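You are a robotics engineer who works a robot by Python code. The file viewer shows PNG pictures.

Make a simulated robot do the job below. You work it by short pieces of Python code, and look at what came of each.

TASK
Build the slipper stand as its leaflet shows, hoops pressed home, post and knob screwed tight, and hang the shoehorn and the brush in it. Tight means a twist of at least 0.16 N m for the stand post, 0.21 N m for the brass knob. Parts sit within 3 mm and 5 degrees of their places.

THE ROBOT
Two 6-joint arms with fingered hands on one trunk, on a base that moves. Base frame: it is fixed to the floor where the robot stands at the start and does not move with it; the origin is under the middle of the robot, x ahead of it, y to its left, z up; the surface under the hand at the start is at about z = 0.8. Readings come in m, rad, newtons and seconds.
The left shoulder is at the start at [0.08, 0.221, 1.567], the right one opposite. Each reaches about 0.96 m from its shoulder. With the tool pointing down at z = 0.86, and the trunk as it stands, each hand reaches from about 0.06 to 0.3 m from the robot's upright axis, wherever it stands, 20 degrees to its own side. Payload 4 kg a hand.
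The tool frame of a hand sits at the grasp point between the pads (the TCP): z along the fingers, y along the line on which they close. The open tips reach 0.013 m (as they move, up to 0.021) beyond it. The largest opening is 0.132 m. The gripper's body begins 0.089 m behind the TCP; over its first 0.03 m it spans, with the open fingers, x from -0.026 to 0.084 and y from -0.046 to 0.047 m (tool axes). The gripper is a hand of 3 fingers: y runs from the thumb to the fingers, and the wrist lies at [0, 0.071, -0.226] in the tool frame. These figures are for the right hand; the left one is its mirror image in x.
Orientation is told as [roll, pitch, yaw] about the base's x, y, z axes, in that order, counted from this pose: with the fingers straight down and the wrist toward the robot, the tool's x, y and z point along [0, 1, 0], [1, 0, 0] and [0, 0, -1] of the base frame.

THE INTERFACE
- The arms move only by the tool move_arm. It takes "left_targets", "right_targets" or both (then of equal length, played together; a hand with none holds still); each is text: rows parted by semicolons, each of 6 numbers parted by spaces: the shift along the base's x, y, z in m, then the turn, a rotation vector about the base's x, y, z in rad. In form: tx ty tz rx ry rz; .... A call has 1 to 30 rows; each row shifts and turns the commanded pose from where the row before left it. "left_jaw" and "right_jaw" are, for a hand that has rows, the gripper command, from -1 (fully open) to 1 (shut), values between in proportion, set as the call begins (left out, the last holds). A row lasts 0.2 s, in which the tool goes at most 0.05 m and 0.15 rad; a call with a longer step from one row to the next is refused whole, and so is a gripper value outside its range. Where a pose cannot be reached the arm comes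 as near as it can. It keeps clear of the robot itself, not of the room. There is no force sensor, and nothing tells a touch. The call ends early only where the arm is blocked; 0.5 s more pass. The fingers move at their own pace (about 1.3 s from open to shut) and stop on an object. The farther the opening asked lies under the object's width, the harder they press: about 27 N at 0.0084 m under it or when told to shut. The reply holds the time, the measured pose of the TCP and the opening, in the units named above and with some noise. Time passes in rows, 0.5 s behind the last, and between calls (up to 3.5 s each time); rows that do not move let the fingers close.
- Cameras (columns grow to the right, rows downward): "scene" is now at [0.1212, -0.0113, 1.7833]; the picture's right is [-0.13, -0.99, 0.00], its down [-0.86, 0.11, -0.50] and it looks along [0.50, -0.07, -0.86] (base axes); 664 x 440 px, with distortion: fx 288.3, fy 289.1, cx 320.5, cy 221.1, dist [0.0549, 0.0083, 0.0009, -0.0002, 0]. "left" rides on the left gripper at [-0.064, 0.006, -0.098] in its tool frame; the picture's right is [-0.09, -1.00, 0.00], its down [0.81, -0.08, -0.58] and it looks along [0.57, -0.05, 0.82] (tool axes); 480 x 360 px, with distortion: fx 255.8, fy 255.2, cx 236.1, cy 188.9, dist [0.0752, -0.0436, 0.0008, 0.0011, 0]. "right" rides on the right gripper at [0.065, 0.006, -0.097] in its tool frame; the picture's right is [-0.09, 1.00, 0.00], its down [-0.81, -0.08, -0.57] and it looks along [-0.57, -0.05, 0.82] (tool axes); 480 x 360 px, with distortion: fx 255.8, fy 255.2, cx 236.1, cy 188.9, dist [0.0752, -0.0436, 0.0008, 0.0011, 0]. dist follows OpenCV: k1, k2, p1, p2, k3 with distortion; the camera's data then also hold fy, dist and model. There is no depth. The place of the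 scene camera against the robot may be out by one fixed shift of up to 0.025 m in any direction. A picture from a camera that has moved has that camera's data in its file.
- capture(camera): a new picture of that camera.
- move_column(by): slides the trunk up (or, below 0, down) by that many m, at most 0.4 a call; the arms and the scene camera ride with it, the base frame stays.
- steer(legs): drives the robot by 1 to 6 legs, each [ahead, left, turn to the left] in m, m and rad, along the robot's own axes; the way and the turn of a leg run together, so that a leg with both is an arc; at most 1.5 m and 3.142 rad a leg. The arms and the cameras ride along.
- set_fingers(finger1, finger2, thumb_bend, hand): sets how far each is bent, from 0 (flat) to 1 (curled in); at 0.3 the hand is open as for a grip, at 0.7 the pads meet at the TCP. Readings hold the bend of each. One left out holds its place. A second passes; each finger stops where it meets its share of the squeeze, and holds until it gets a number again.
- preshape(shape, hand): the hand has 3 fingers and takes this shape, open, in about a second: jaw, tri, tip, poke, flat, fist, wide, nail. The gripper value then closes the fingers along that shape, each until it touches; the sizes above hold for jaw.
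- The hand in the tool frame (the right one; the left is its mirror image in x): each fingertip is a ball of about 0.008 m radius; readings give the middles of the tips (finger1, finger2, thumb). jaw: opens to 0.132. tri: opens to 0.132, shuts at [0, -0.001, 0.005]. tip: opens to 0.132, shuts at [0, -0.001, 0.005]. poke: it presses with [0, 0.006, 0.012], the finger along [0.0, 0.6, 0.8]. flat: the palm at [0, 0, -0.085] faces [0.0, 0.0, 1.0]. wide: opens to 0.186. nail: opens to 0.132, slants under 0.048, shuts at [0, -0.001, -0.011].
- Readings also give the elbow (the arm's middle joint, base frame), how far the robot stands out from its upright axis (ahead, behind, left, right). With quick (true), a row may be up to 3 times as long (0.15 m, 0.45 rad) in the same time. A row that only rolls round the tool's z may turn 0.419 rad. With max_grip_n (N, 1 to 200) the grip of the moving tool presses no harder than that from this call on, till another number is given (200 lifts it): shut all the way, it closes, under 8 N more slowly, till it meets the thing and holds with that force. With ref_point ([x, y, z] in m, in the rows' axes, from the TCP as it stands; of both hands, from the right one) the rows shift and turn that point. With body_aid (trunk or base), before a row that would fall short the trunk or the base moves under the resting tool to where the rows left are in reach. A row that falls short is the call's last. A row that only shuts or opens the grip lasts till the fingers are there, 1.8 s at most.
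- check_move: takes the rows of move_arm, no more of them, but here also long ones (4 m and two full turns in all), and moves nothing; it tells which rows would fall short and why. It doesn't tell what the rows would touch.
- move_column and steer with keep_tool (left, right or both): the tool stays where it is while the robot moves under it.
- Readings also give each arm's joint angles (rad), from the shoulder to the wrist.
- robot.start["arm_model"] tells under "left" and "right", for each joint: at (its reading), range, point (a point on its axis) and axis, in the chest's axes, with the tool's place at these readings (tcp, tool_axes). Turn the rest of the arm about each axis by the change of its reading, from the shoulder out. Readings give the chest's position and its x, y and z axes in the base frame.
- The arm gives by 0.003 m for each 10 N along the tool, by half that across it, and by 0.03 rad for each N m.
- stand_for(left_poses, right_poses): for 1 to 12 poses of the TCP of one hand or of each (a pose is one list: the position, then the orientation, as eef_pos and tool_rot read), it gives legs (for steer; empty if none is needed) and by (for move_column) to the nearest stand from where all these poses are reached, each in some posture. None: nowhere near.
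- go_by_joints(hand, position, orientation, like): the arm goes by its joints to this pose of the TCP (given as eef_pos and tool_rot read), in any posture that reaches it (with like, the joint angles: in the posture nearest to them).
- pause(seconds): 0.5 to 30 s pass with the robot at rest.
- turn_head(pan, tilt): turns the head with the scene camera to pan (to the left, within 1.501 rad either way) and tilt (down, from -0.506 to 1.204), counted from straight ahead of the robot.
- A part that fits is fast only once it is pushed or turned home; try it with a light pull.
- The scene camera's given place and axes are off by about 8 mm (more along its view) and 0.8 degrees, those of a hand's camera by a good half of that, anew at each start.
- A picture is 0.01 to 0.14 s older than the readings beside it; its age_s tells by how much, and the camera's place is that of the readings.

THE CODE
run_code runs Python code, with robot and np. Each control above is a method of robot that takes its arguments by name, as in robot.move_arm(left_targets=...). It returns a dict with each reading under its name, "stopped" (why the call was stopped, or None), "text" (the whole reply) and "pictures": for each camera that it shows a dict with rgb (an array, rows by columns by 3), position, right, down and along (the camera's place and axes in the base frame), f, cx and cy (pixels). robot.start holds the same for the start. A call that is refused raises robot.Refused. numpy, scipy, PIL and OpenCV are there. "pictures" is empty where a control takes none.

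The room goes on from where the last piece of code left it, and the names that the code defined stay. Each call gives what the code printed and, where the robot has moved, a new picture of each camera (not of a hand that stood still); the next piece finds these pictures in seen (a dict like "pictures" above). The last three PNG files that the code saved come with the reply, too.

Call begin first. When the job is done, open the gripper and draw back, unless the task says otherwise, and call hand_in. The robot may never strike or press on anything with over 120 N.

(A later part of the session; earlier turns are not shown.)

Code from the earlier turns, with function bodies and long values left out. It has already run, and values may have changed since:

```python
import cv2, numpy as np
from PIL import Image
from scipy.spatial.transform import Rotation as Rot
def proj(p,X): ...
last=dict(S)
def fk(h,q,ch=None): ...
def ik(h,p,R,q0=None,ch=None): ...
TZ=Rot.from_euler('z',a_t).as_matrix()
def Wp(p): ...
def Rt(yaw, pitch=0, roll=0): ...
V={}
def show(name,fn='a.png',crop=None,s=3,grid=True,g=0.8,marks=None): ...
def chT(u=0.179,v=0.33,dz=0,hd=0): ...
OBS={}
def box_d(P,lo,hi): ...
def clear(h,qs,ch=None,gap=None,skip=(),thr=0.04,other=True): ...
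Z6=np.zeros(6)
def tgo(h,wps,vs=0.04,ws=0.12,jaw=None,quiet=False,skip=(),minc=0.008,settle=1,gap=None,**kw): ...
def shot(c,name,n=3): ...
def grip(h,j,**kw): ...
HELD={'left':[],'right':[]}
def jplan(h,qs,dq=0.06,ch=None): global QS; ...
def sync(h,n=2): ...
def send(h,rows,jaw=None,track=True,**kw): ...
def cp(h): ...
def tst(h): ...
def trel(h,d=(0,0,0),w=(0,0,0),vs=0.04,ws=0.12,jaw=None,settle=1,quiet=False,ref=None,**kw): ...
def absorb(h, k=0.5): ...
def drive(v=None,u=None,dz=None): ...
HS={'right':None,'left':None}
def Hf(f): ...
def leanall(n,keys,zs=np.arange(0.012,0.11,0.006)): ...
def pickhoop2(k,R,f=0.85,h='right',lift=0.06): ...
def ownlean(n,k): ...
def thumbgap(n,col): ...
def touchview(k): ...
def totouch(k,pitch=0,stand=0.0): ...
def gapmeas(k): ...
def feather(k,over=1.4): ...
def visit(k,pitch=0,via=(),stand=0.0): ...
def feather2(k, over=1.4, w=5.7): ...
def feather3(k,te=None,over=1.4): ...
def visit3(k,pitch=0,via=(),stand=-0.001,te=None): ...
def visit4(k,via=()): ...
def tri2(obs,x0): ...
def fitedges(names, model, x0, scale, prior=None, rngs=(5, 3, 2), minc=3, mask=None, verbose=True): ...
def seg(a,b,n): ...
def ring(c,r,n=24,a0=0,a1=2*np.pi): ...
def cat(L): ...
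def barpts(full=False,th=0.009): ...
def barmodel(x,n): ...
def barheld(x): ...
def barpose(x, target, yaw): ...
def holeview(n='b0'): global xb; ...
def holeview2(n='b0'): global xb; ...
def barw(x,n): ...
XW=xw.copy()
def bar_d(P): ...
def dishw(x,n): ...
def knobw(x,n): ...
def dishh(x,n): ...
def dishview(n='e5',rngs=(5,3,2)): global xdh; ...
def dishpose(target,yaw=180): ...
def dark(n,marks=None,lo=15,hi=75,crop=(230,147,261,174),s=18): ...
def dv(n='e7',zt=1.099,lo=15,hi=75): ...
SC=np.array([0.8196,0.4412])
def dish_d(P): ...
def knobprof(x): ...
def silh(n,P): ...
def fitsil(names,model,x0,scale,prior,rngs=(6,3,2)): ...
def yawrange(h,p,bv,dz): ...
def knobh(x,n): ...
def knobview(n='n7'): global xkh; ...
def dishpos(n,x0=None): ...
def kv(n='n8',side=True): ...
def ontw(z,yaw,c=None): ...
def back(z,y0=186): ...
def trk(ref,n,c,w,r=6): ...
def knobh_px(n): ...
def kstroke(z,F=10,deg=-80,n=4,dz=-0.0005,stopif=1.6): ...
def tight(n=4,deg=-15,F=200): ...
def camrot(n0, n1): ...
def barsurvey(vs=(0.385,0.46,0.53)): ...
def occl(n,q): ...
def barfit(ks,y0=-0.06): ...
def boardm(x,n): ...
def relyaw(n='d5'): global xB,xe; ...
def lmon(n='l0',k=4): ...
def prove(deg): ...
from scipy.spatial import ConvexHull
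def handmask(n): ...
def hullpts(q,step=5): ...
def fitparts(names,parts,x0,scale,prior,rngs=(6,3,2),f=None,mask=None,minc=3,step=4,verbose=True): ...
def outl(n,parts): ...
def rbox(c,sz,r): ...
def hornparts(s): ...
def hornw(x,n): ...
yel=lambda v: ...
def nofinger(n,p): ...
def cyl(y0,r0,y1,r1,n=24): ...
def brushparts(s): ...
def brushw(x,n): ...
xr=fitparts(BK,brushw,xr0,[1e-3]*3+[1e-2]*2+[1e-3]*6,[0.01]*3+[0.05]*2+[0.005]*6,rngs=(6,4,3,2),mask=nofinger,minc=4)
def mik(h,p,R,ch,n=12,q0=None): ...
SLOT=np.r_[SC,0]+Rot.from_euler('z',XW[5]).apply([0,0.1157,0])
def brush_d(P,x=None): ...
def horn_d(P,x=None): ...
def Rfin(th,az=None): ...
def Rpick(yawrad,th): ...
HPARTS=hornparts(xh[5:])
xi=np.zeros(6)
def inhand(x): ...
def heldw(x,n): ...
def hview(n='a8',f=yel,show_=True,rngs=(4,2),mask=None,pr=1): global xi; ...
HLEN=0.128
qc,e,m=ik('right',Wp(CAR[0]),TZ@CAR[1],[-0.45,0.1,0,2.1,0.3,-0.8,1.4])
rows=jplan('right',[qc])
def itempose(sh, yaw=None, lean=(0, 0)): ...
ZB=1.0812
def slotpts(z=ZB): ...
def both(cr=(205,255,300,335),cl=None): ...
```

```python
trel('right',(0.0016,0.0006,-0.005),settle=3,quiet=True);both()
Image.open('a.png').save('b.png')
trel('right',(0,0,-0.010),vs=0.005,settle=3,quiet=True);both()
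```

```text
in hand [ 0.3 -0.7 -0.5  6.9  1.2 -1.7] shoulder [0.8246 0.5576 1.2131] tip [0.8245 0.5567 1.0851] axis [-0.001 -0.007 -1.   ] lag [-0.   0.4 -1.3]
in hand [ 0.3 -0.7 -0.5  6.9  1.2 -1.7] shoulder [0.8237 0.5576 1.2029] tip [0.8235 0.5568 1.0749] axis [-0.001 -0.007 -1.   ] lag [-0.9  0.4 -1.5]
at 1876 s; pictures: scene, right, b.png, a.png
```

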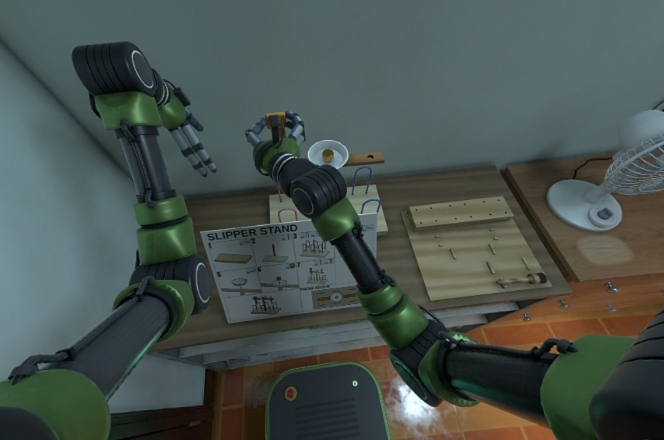

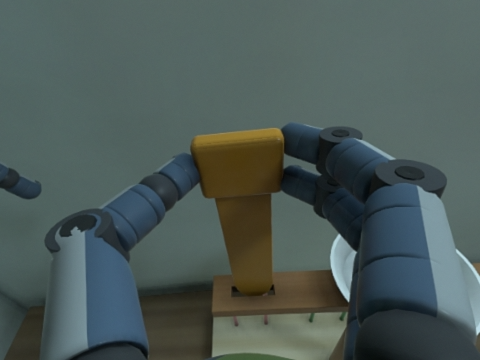

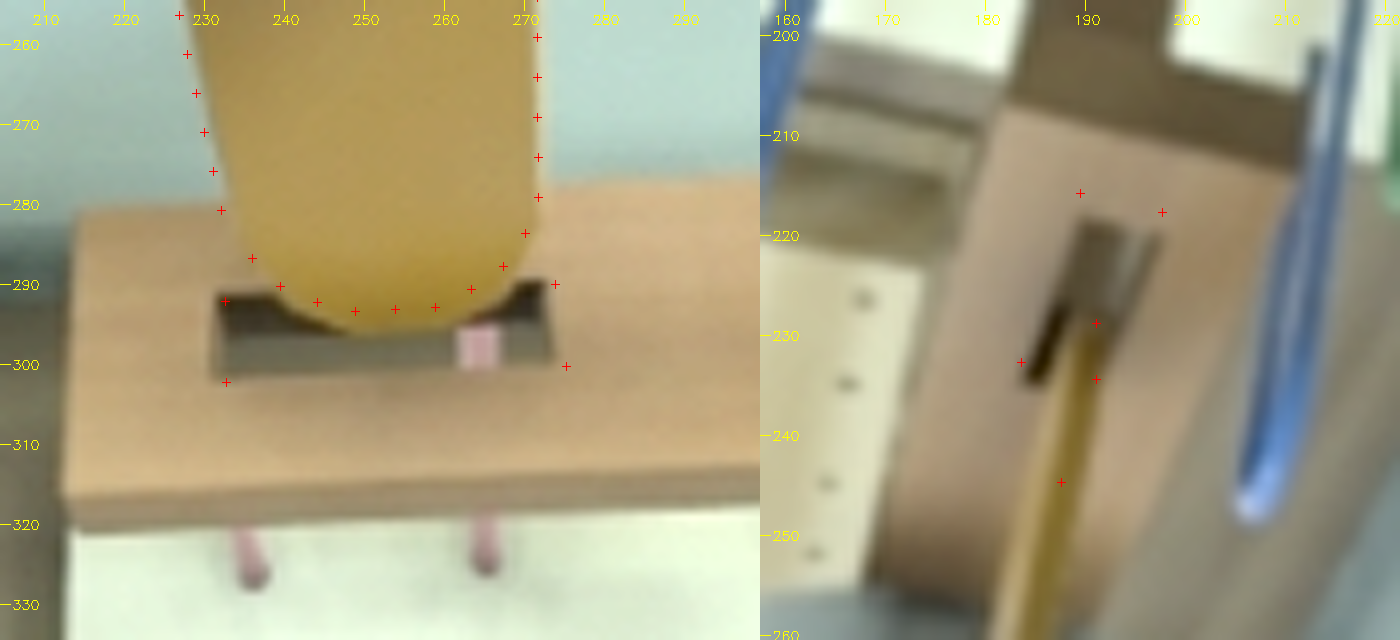

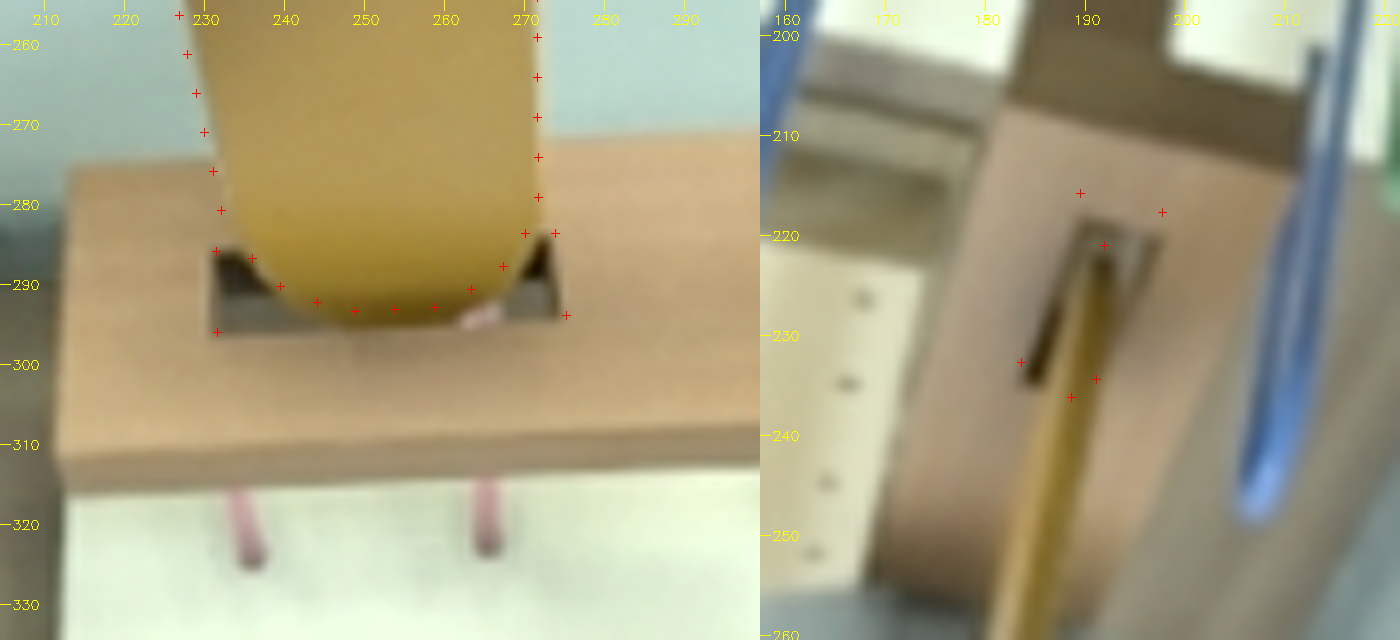

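```python
def down(dz,du=0,dv=0,vs=0.008,**kw):
    p,R=cp('right');tgo('right',[(p+[du,dv,-dz],R)],vs=vs,settle=3,skip=('bar',),minc=0.004,**kw)
down(0.035,-0.0003);both((200,215,295,295));Image.open('a.png').save('b.png')
down(0.04);both((200,180,295,260))
```

```text
right t 1877.3 uvz [0.8179 0.5579 1.1862] rpy [ 81.2  -0.5 -91.8] gap 0.0389 lag [-2.   0.6 -1.  -5.2 -0.6 -1.8]
in hand [ 0.3 -0.7 -0.5  6.9  1.2 -1.7] shoulder [0.8229 0.5565 1.1681] tip [0.8229 0.5555 1.0401] axis [-0.001 -0.007 -1.   ] lag [-1.4 -0.7 -1.3]
near {'dish': (np.float64(0.033), 'fmid', 5)}
right t 1879.3 uvz [0.8194 0.5579 1.1465] rpy [ 81.2  -0.5 -91.8] gap 0.0389 lag [-0.5  0.6 -0.6 -5.1  0.4 -1.8]
in hand [ 0.4 -0.7 -0.7 10.3  0.7 -1.2] shoulder [0.8238 0.5576 1.129 ] tip [0.8231 0.5567 1.001 ] axis [-0.005 -0.007 -1.   ] lag [-0.4  0.3 -0.4]
at 1879 s; pictures: scene, right, b.png, a.png
```

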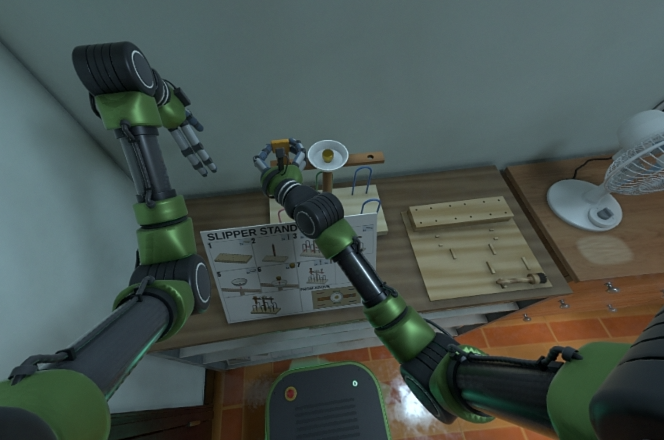

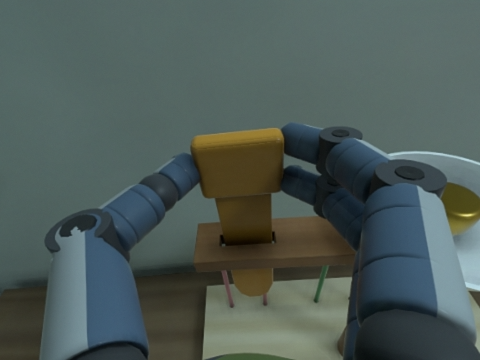

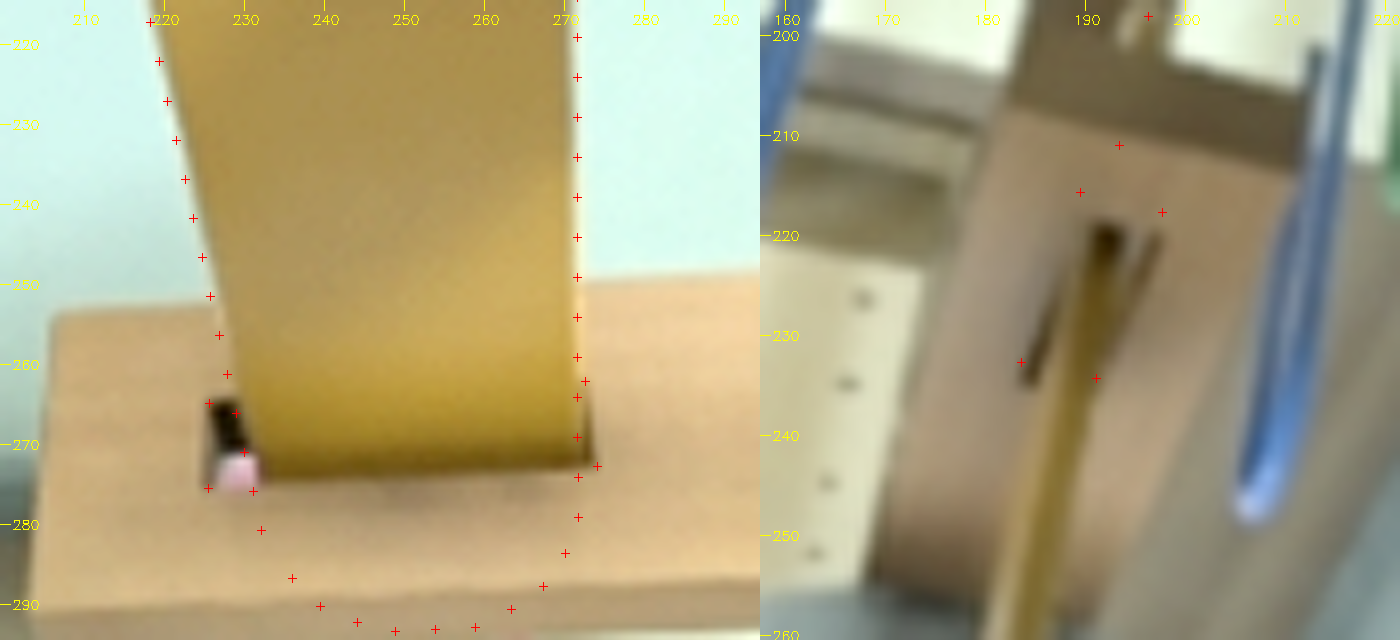

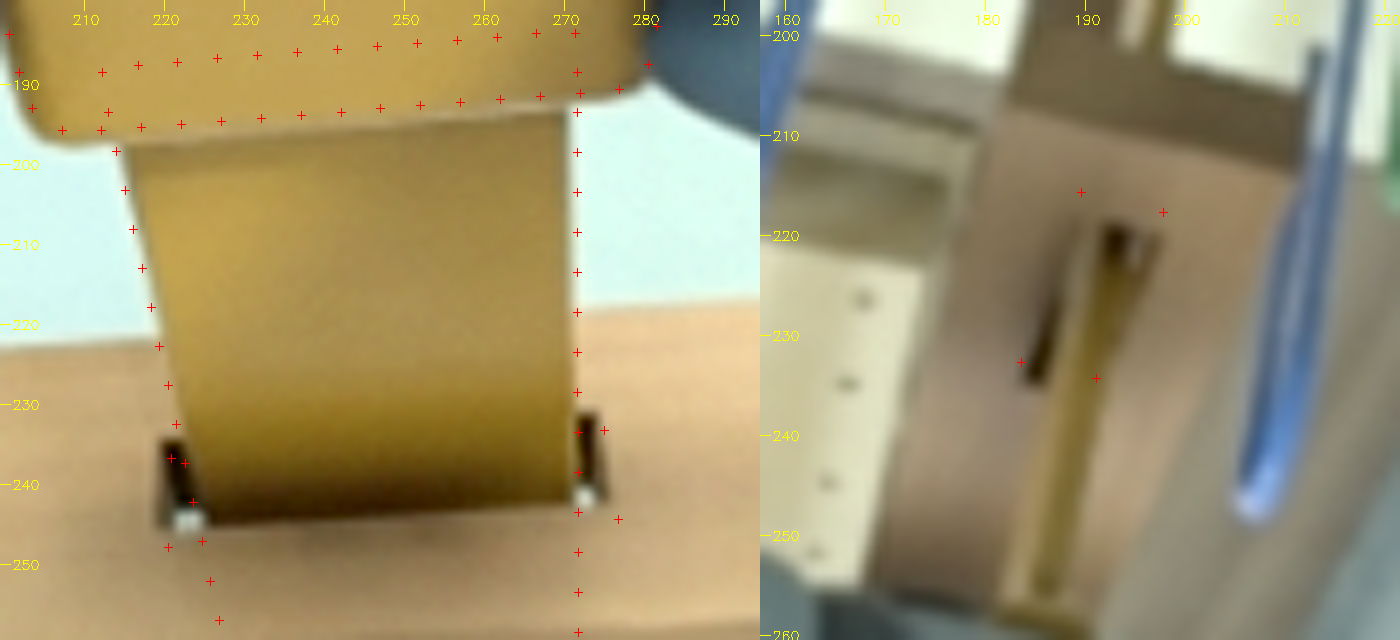

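```python
down(0.03);both((200,160,295,240))
show('l0','b.png',s=2);shot('scene','s0',4);show('s0','c.png',(220,120,400,290),5)
```

```text
near {'leaf': (np.float64(0.032), 'flange', 3), 'dish': (np.float64(0.018), 'fmid', 3)}
right t 1880.7 uvz [0.8193 0.5566 1.1163] rpy [ 81.2  -0.5 -91.8] gap 0.0389 lag [-0.6 -0.7 -0.8 -5.1  0.4 -1.8]
in hand [ 0.5 -0.7 -1.1 14.4 -0.4 -0.5] shoulder [0.8232 0.556  1.0991] tip [0.8221 0.5551 0.9711] axis [-0.009 -0.007 -1.   ] lag [-0.5 -1.2 -0.5]
at 1881 s; pictures: scene, right, a.png, b.png, c.png
```

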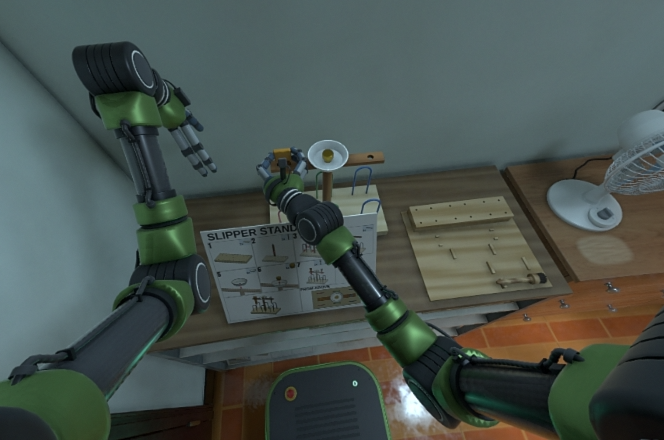

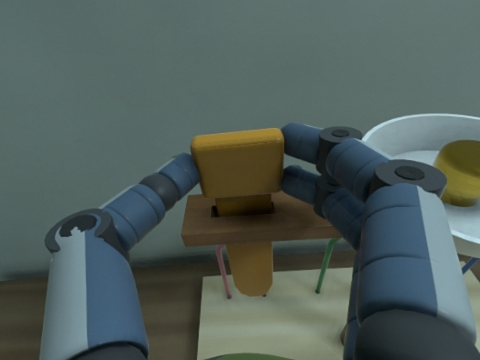

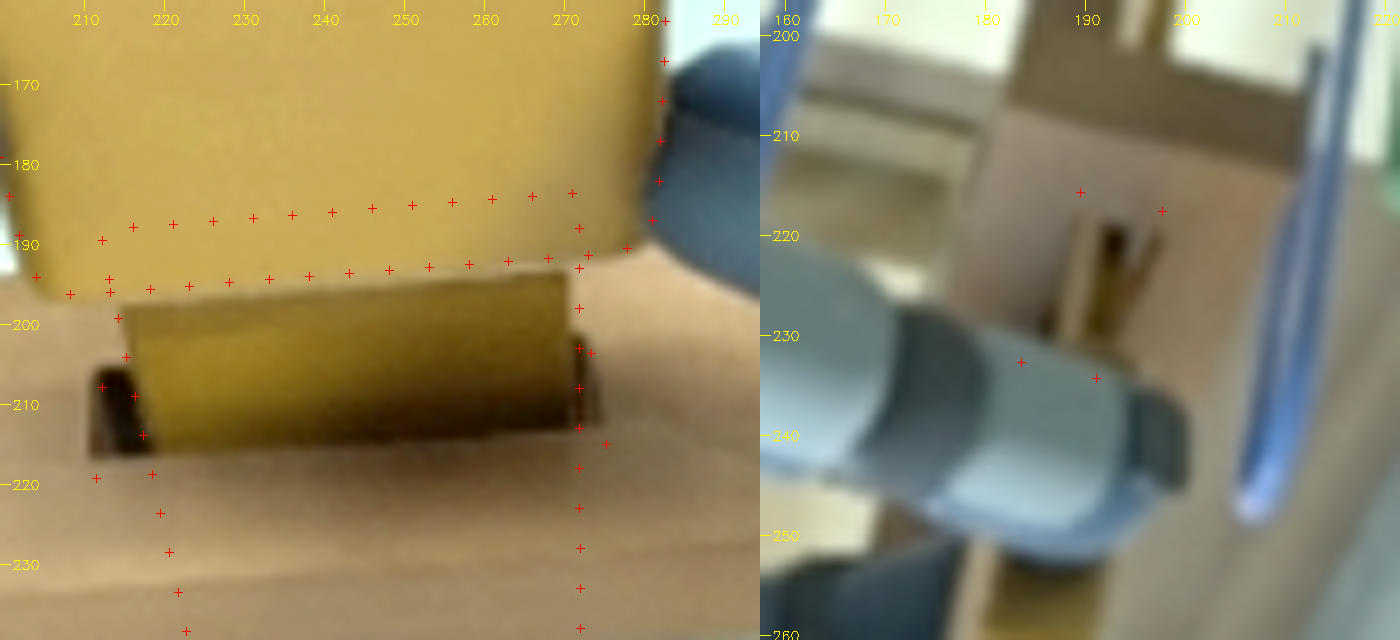

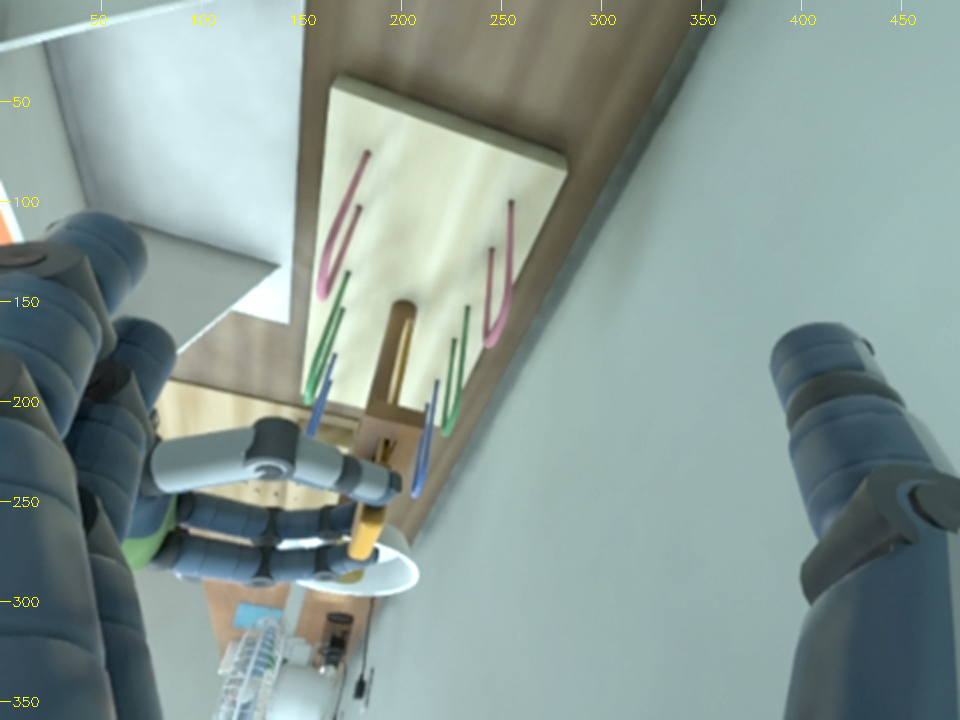

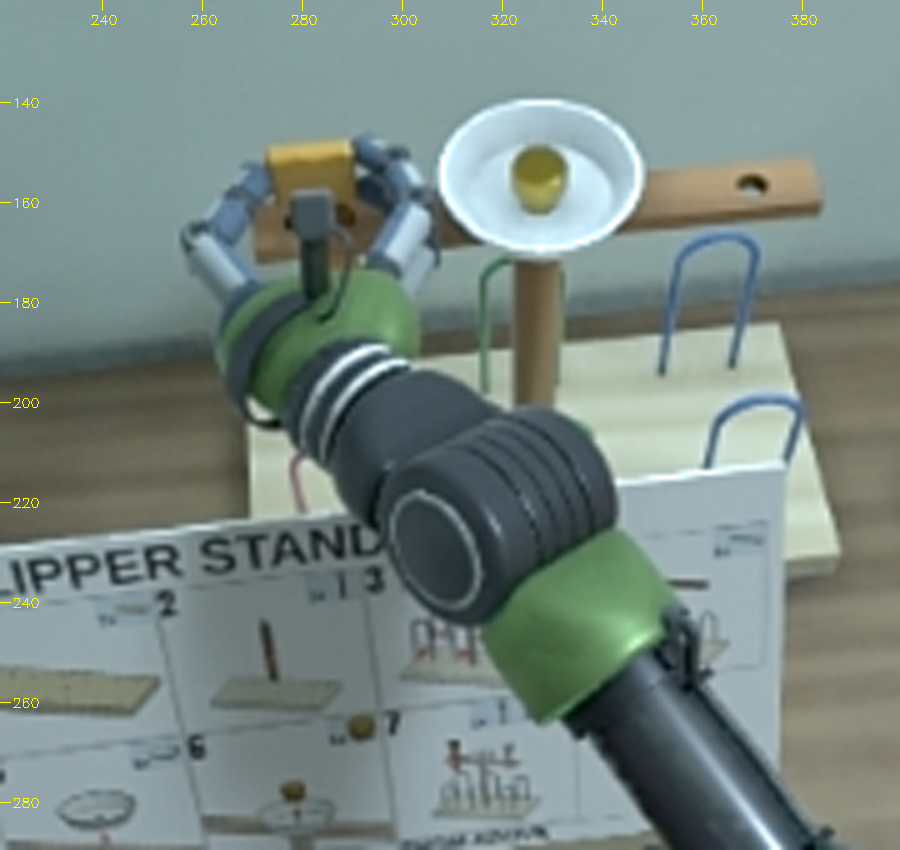

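```python
down(0.011,0.0003,0.001,vs=0.005);both((195,150,290,230));Image.open('a.png').save('b.png')
trel('right',(0,0,-0.003),settle=3);both((195,150,290,230))
```

```text
near {'leaf': (np.float64(0.021), 'flange', 2), 'dish': (np.float64(0.018), 'fmid', 0)}
right t 1882.0 uvz [0.8213 0.5576 1.1045] rpy [ 81.2  -0.5 -91.8] gap 0.0389 lag [ 1.1 -0.7 -1.6 -5.1  0.4 -1.8]
in hand [ 0.5 -0.7 -1.1 14.4 -0.4 -0.5] shoulder [0.8249 0.5573 1.0875] tip [0.8238 0.5564 0.9595] axis [-0.009 -0.008 -1.   ] lag [ 0.9 -0.9 -1.2]
right t 1882.9 uvz [0.8205 0.5578 1.1028] rpy [ 81.2  -0.5 -91.8] gap 0.0389 lag [ 0.3 -0.5 -0.3 -5.1  0.4 -1.8]
in hand [ 0.5 -0.7 -1.1 14.4 -0.4 -0.5] shoulder [0.8236 0.558  1.0854] tip [0.8226 0.557  0.9574] axis [-0.008 -0.007 -1.   ] lag [-0.4 -0.2 -0.2]
at 1883 s; pictures: scene, right, b.png, a.png
```

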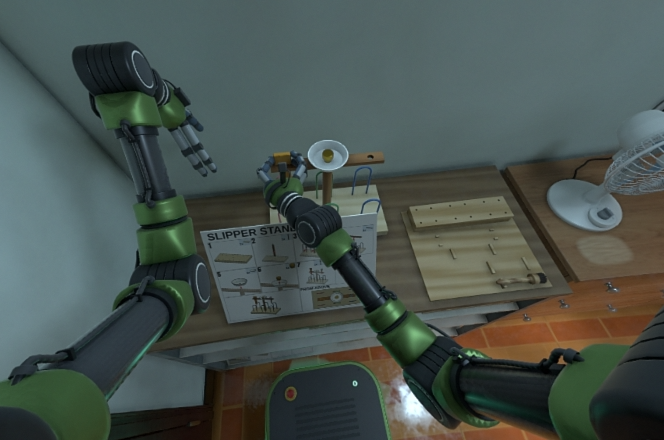

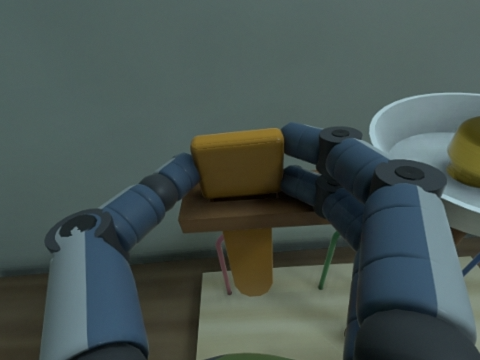

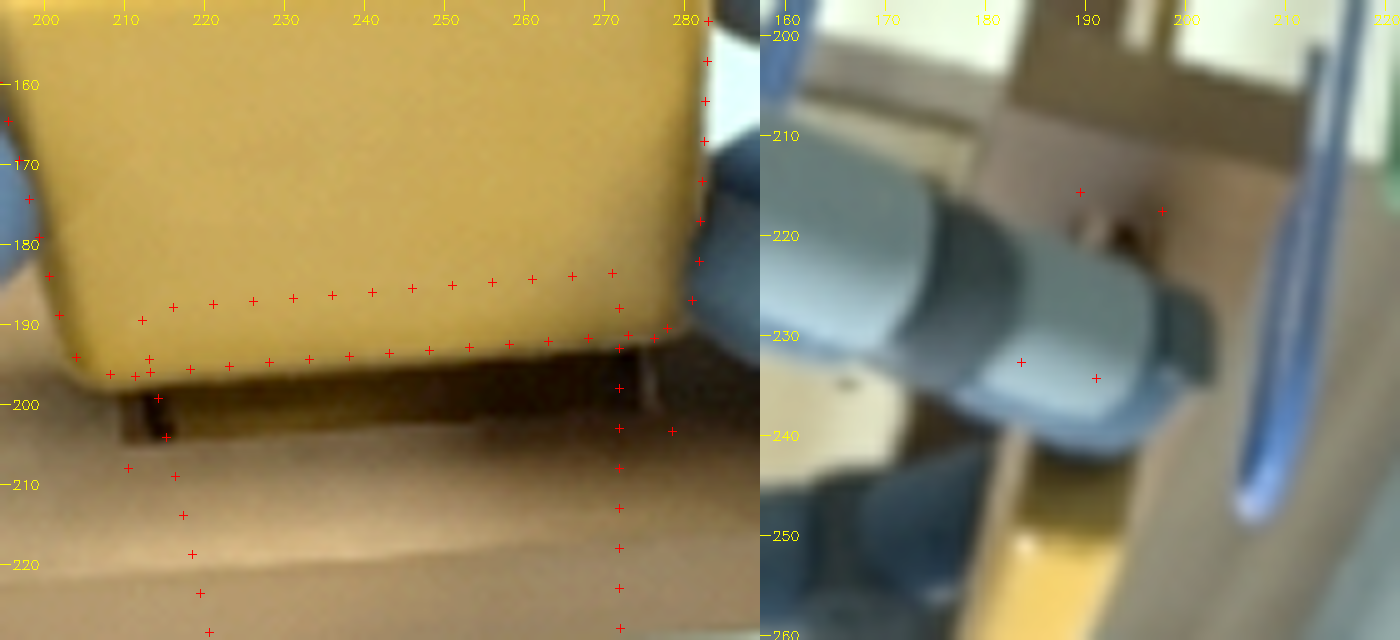

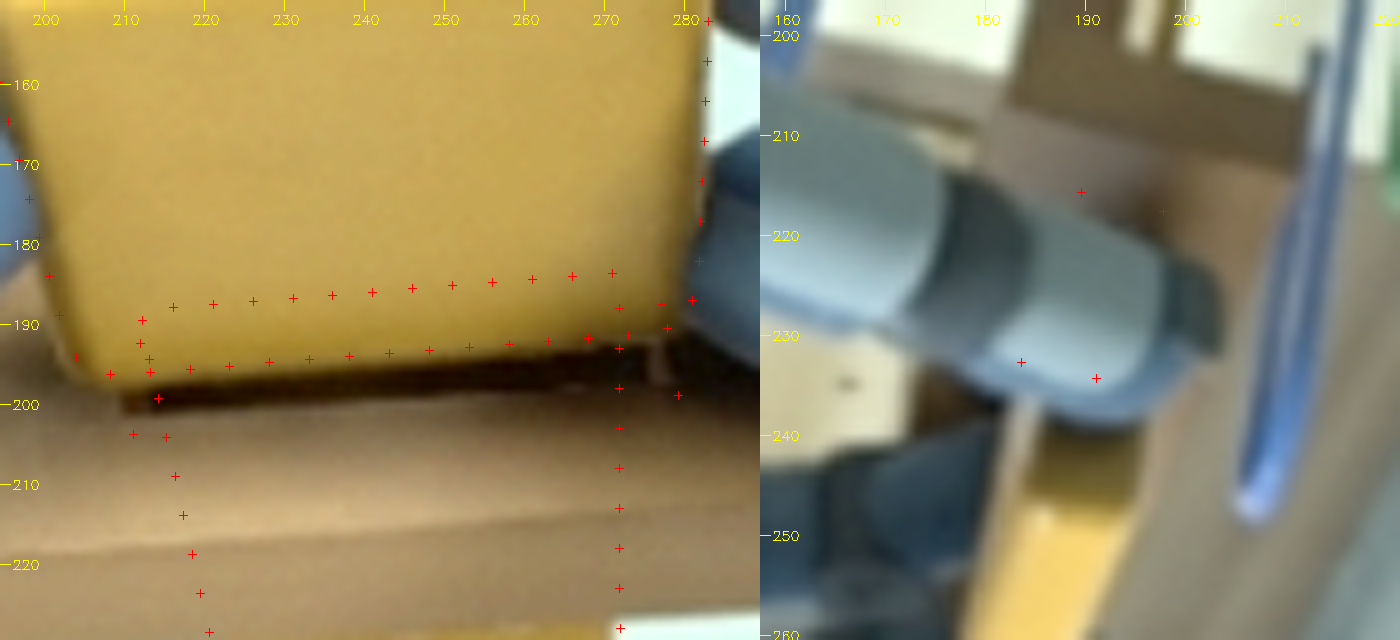

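```python
grip('right',0.17);HELD['right']=[];shot('right','a9',4)
p,R=cp('right');tgo('right',[(p+[-0.012,0,0.008],R),(p+[-0.04,0,0.03],R)],vs=0.01,settle=3,skip=('bar',),minc=0.003);shot('right','a10',5);shot('left','l0',6)
Image.fromarray(np.hstack([show('a9',None,(140,100,350,320),4),show('a10',None,(140,100,350,320),4)])).save('a.png');show('l0','b.png',(120,130,260,310),6)
```

```text
right t 1884.4 uvz [0.8205 0.5577 1.1028] rpy [ 81.2  -0.5 -91.8] gap 0.0548 lag [ 0.3 -0.6 -0.3 -5.1  0.4 -1.8]
  tips [[0.0118, 0.035, 0.0047], [-0.0119, 0.0349, 0.0051], [0.0, -0.0355, 0.0041]]
near {'leaf': (np.float64(0.022), 'flange', 0), 'dish': (np.float64(0.016), 'fmid', 0)}
right t 1886.3 uvz [0.781  0.5582 1.1321] rpy [ 81.2  -0.5 -91.8] gap 0.0552 lag [ 0.7 -0.1 -1.  -5.1  0.4 -1.8]
at 1886 s; pictures: scene, right, a.png, b.png
```

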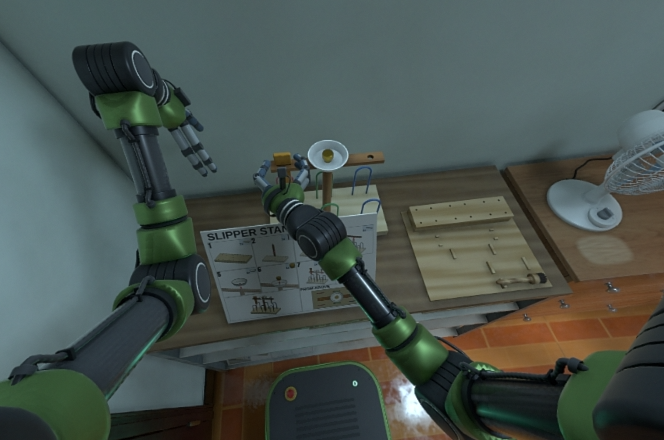

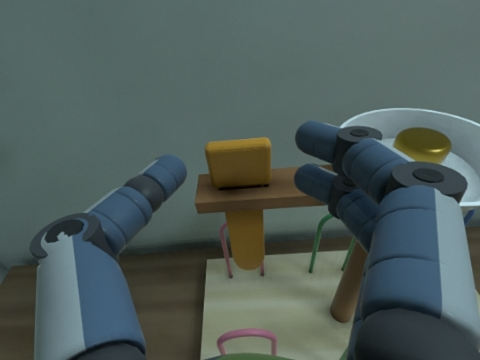

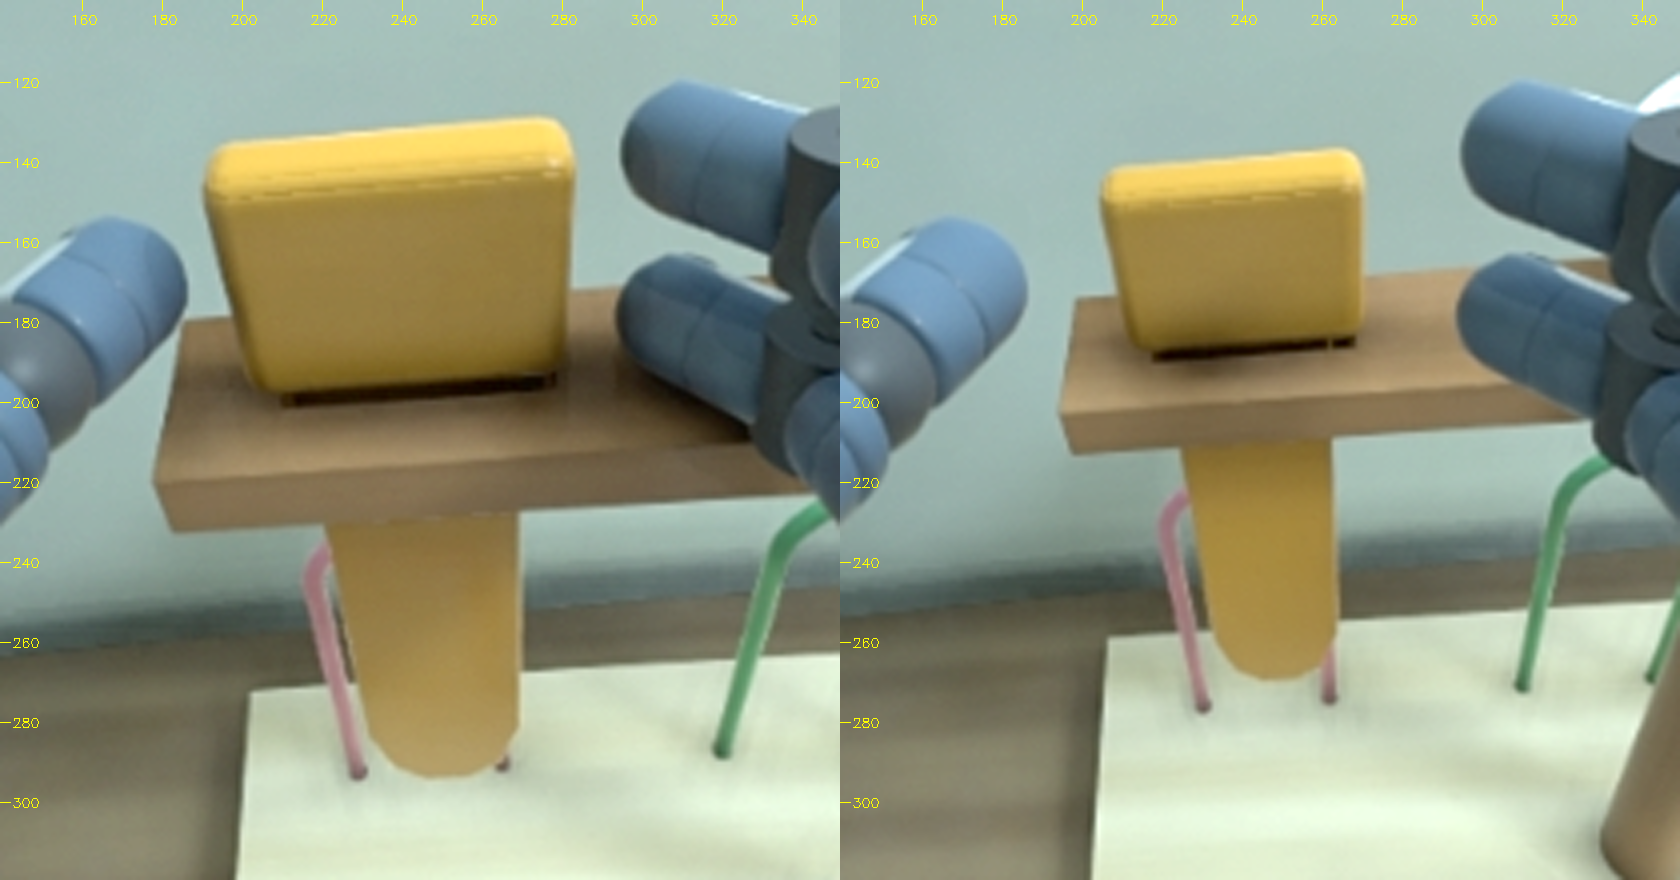

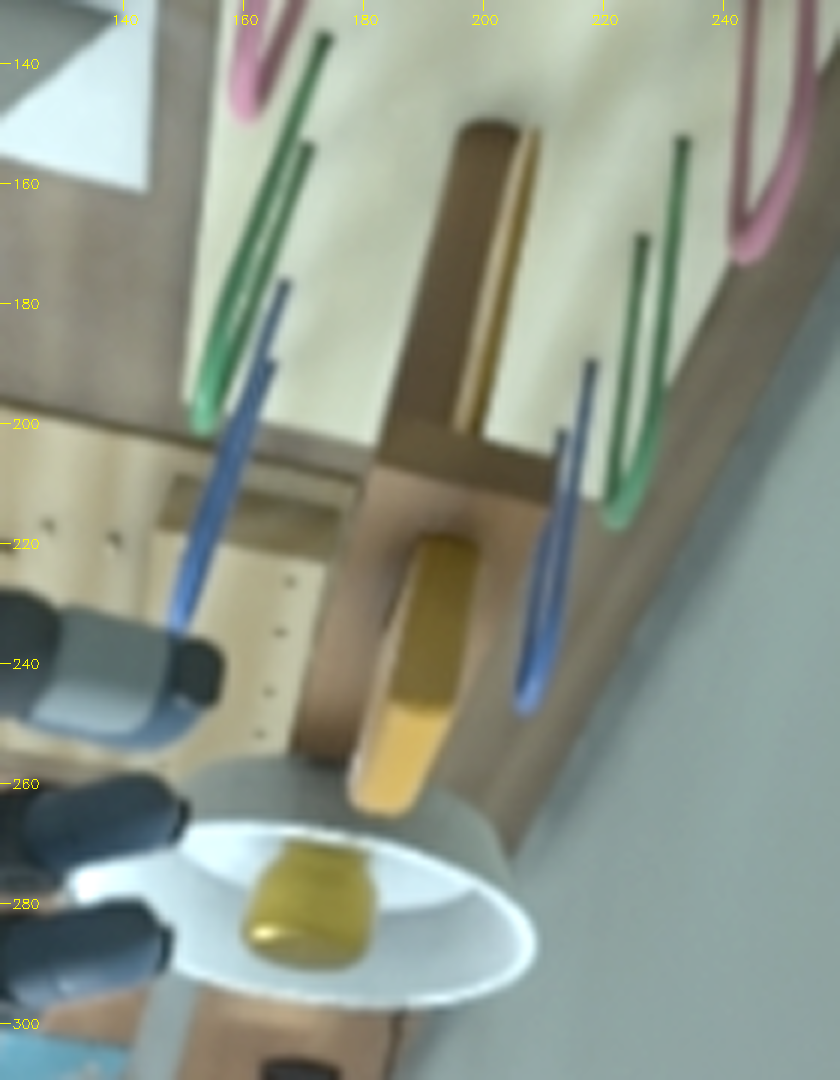

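```python
RUP=np.array([[0,0,-1],[1,0,0],[0,-1,0.]])
def hornup(x,n):
    R=Rot.from_rotvec(x[3:6]).as_matrix()@RUP;return [x[:3]+P@R.T for P in HPARTS]
yel2=lambda v:(v[:,0]+v[:,1]-2*v[:,2])/(v.sum(1)+30)*200
def mk(n,p):
    b=proj(V[n],rbox([0.822,0.53,1.076],[0.034,0.13,0.012],0.001));hq=b[ConvexHull(b).vertices].astype(np.float32)
    return cv2.pointPolygonTest(hq,(float(p[0]),float(p[1])),True)<-2
xu=fitparts(['a9','a10'],hornup,np.r_[SLOT[:2],ZB+0.002,0,0,XW[5]],[1e-3]*3+[1e-2]*3,[0.005]*3+[0.05]*3,rngs=(6,3,2),f=yel2,mask=mk);print('horn',xu)
def barm2(x,n):
    Rb=Rot.from_euler('z',x[3]).as_matrix();w=0.01625
    P,T=cat([seg([w,0.075,0],[w,0.09,0],4),seg([w,0.142,0],[w,0.15,0],3),seg([-w,0.095,0],[-w,0.148,0],14),seg([-w,0.095,-0.0105],[-w,0.148,-0.0105],14),seg([-0.014,0.1508,0],[0.014,0.1508,0],6),seg([-0.0045,0.1,0],[-0.0045,0.13,0],8)])
    return x[:3]+(P-[0,0.1157,0])@Rb.T,T@Rb.T
xs,O=fitedges(['a9','a10'],barm2,np.r_[SLOT[:2],ZB+0.001,XW[5]],[1e-3]*3+[1e-2],prior=[0.004]*3+[0.02]);print('slot',xs,'diff mm',((xu[:3]-xs[:3])*1000).round(1))
Image.fromarray(np.hstack([show(k,None,(140,100,350,320),4,marks=np.vstack([outl(k,hornup(xu,k)),proj(V[k],barm2(xs,k)[0])])) for k in('a9','a10')])).save('a.png')
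```

```text
n 140 res 0.41
horn [ 0.8249  0.5587  1.0844  0.007  -0.0009 -0.0329]
n {'a9': 46, 'a10': 49} res 0.3 sd [0.29 0.12 0.31 2.2 ]
slot [ 0.8231  0.5572  1.0829 -0.0288] diff mm [1.8 1.5 1.5]
at 1886 s; pictures: a.png
```

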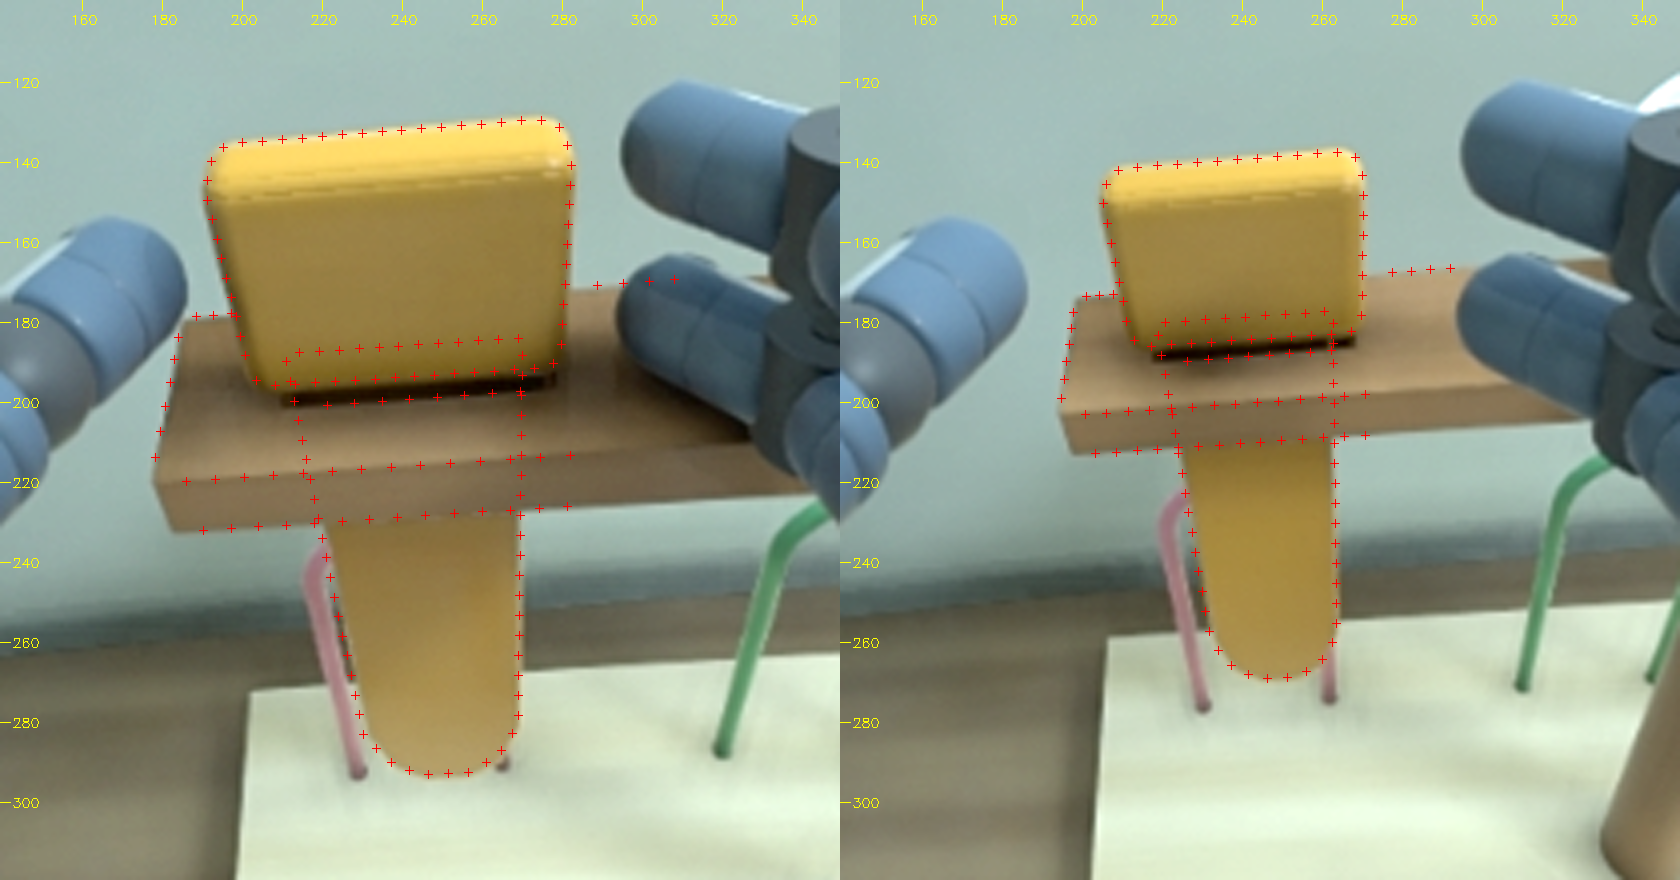

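```python
XU=xu.copy();ZB=1.082
OBS['horn']=lambda P:np.minimum(box_d(P,XU[:3]+[-0.007,-0.022,-0.003],XU[:3]+[0.007,0.022,0.036]),box_d(P,XU[:3]+[-0.003,-0.017,-0.13],XU[:3]+[0.003,0.017,0]))
HOLE=np.r_[SC,0]+Rot.from_euler('z',XW[5]).apply([0,-0.1155,0]);print(HOLE)
TH=7
for bv in (0.30,0.36,0.42):
    for az in (0,15,30):
        ch=chT(0.183,bv,-0.1);out=[]
        for z in (1.104,1.215):
            R=Rfin(TH,az);p=np.r_[HOLE[:2],z]-R[:,2]*0.0048
            q,e,m=ik('right',Wp(p),TZ@R,[-0.45,0.1,0,1.8,0.6,-0.5,1.1],ch);HS['right']=(0.57,0.57);cl=clear('right',[q],ch,other=False,thr=0.04);HS['right']=None
            out.append('e%.3f q%s %s'%(e,np.round(q[[0,3,4,5,6]],2),' '.join('%s:%s %.0f'%(k,v[1],v[0]*1000) for k,v in cl.items())))
        print(bv,az,' || '.join(out))
Rp=Rpick(xr[3],TH);Rh=Rot.from_euler('z',xr[3]).as_matrix();GB=xr[:3]+Rh@np.array([0,-0.0185,-0.0005])-Rp[:,2]*0.0048
for bv in (0.14,0.18,0.22,0.26):
    ch=chT(0.183,bv,-0.1)
    for dzz in (0,0.08,0.2):
        q,e,m=ik('right',Wp(GB+[0,0,dzz]),TZ@Rp,[0.3,-0.3,0,1.85,0.25,-0.9,2.7],ch);print(bv,dzz,round(e,4),round(m,2),q.round(2),clear('right',[q],ch,other=False,thr=0.04,skip=('brush','table')))
```

```text
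[0.8163 0.3257 0.    ]
0.3 0 e0.000 q[-0.49  1.81  0.59 -0.38  1.07] leaf:flange 16 bar:ftip 3 dish:tmid 17 || e0.000 q[-0.49  2.06  0.34 -0.68  1.36] 
0.3 15 e0.000 q[-0.32  1.81  1.14 -0.71  0.55] leaf:palm 32 bar:ftip 3 dish:tmid 26 || e0.000 q[-0.32  2.05  0.87 -0.89  0.94] 
0.3 30 e0.000 q[-0.18  1.73  1.34 -1.09  0.38] bar:ftip 3 dish:ttip 31 || e0.000 q[-0.18  1.97  1.2  -1.18  0.71] 
0.36 0 e0.000 q[-0.34  1.88  0.86 -0.49  0.82] leaf:flange 16 bar:ftip 3 dish:tmid 17 || e0.000 q[-0.34  2.13  0.55 -0.74  1.19] 
0.36 15 e0.000 q[-0.16  1.85  1.23 -0.86  0.47] leaf:palm 32 bar:ftip 3 dish:tmid 26 || e0.000 q[-0.16  2.1   1.01 -1.    0.84] 
0.36 30 e0.000 q[-0.03  1.75  1.39 -1.23  0.35] bar:ftip 3 dish:ttip 31 || e0.000 q[-0.03  1.99  1.29 -1.3   0.68] 
0.42 0 e0.000 q[-0.17  1.92  1.05 -0.62  0.63] leaf:flange 16 bar:ftip 3 dish:tmid 17 || e0.000 q[-0.17  2.17  0.75 -0.83  1.03] 
0.42 15 e0.000 q[ 0.    1.86  1.31 -1.01  0.42] leaf:palm 32 bar:ftip 3 dish:tmid 26 || e0.000 q[ 0.    2.11  1.14 -1.13  0.77] 
0.42 30 e0.000 q[ 0.12  1.74  1.43 -1.38  0.32] bar:ftip 3 dish:ttip 31 || e0.000 q[ 0.12  1.98  1.37 -1.43  0.64] 
0.14 0 0.0 0.41 [ 0.42 -0.47  0.    1.96  0.45 -0.93  2.59] {}
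0.14 0.08 0.0 0.3 [ 0.41 -0.48  0.    2.2   0.4  -1.14  2.7 ] {}
0.14 0.2 0.0 0.06 [ 0.41 -0.39  0.    2.51  0.36 -1.5   2.85] {}
0.18 0 0.0 0.58 [ 0.58 -0.41  0.    1.93  0.54 -1.02  2.42] {}
0.18 0.08 0.0 0.4 [ 0.58 -0.43  0.    2.17  0.48 -1.22  2.55] {}
0.18 0.2 0.0 0.1 [ 0.58 -0.33  0.    2.47  0.45 -1.58  2.73] {}
0.22 0 0.0 0.68 [ 0.72 -0.35  0.    1.88  0.59 -1.11  2.3 ] {}
0.22 0.08 0.0 0.44 [ 0.72 -0.36  0.    2.12  0.54 -1.31  2.44] {}
0.22 0.2 0.0 0.15 [ 0.71 -0.26  0.    2.41  0.52 -1.64  2.63] {}
0.26 0 0.0 0.74 [ 0.83 -0.28  0.    1.83  0.62 -1.19  2.22] {}
0.26 0.08 0.0 0.5 [ 0.83 -0.28  0.    2.06  0.58 -1.38  2.35] {}
0.26 0.2 0.0 0.22 [ 0.82 -0.18  0.    2.34  0.57 -1.7   2.56] {}
at 1886 s; pictures: none, as the robot has not moved
```

```python
p,R=cp('right');tgo('right',[(np.array([0.75,0.55,1.18]),R),(np.array([0.75,0.45,1.22]),R)],settle=1)
tgo('left',[(np.array([0.82,0.80,1.21]),Rt(-148,0,-6))],settle=1)
drive(v=0.18)
qa,e,m=ik('right',Wp([0.60,-0.10,1.08]),TZ@Rt(195,0,5),[0.5,-0.2,0,2.2,0.45,-1.5,2.5]);print(qa,e,m)
qb,e,m=ik('right',Wp(GB+[0,0,0.11]),TZ@Rp,[0.58,-0.43,0,2.17,0.48,-1.22,2.55]);print(qb,e,m)
rows=jplan('right',[qa,qb])
for q in QS[::4]+[QS[-1]]:
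    pp,RR=fk('right',q);print(q.round(2),(TZ.T@pp).round(3))
```

```text
right t 1887.9 uvz [0.7502 0.4502 1.2187] rpy [ 81.1  -0.3 -91.4] gap 0.0552 lag [ 0.2  0.2 -1.3 -3.1  2.3  4.2]
left t 1889.3 uvz [0.8197 0.7995 1.2115] rpy [   5.2   -3.2 -148.3] gap 0.1308 lag [-0.3 -0.5  1.5 -0.7 -1.  -2.1]
base [0.181  0.1824 1.4686] heading -0.34
[ 0.3366 -0.0416  0.      2.3799  0.4479 -1.7278  2.7808] 6.297061201361269e-09 0.1857696570015399
[ 0.5698 -0.4042  0.      2.238   0.4688 -1.3013  2.5942] 4.049265346450186e-12 0.3276175446544909
jplan rows 34 {'fan': (np.float64(0.064), 'cam', 31)}
[-0.29 -0.16  0.    2.34  0.51 -0.83  1.31] [0.747 0.1   1.211]
[-0.19 -0.14  0.    2.35  0.5  -0.98  1.54] [0.746 0.06  1.176]
[-0.09 -0.12  0.    2.35  0.49 -1.12  1.78] [0.734 0.02  1.144]
[ 0.01 -0.1   0.    2.36  0.48 -1.26  2.01] [ 0.712 -0.017  1.117]
[ 0.11 -0.08  0.    2.37  0.47 -1.41  2.25] [ 0.682 -0.05   1.097]
[ 0.21 -0.07  0.    2.37  0.46 -1.55  2.49] [ 0.647 -0.076  1.085]
[ 0.31 -0.05  0.    2.38  0.45 -1.69  2.72] [ 0.609 -0.096  1.08 ]
[ 0.42 -0.18  0.    2.33  0.46 -1.57  2.71] [ 0.577 -0.119  1.026]
[ 0.54 -0.36  0.    2.26  0.47 -1.35  2.62] [ 0.53  -0.133  0.955]
[ 0.57 -0.4   0.    2.24  0.47 -1.3   2.59] [ 0.515 -0.134  0.938]
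at 1893 s; pictures: scene, right, left
```

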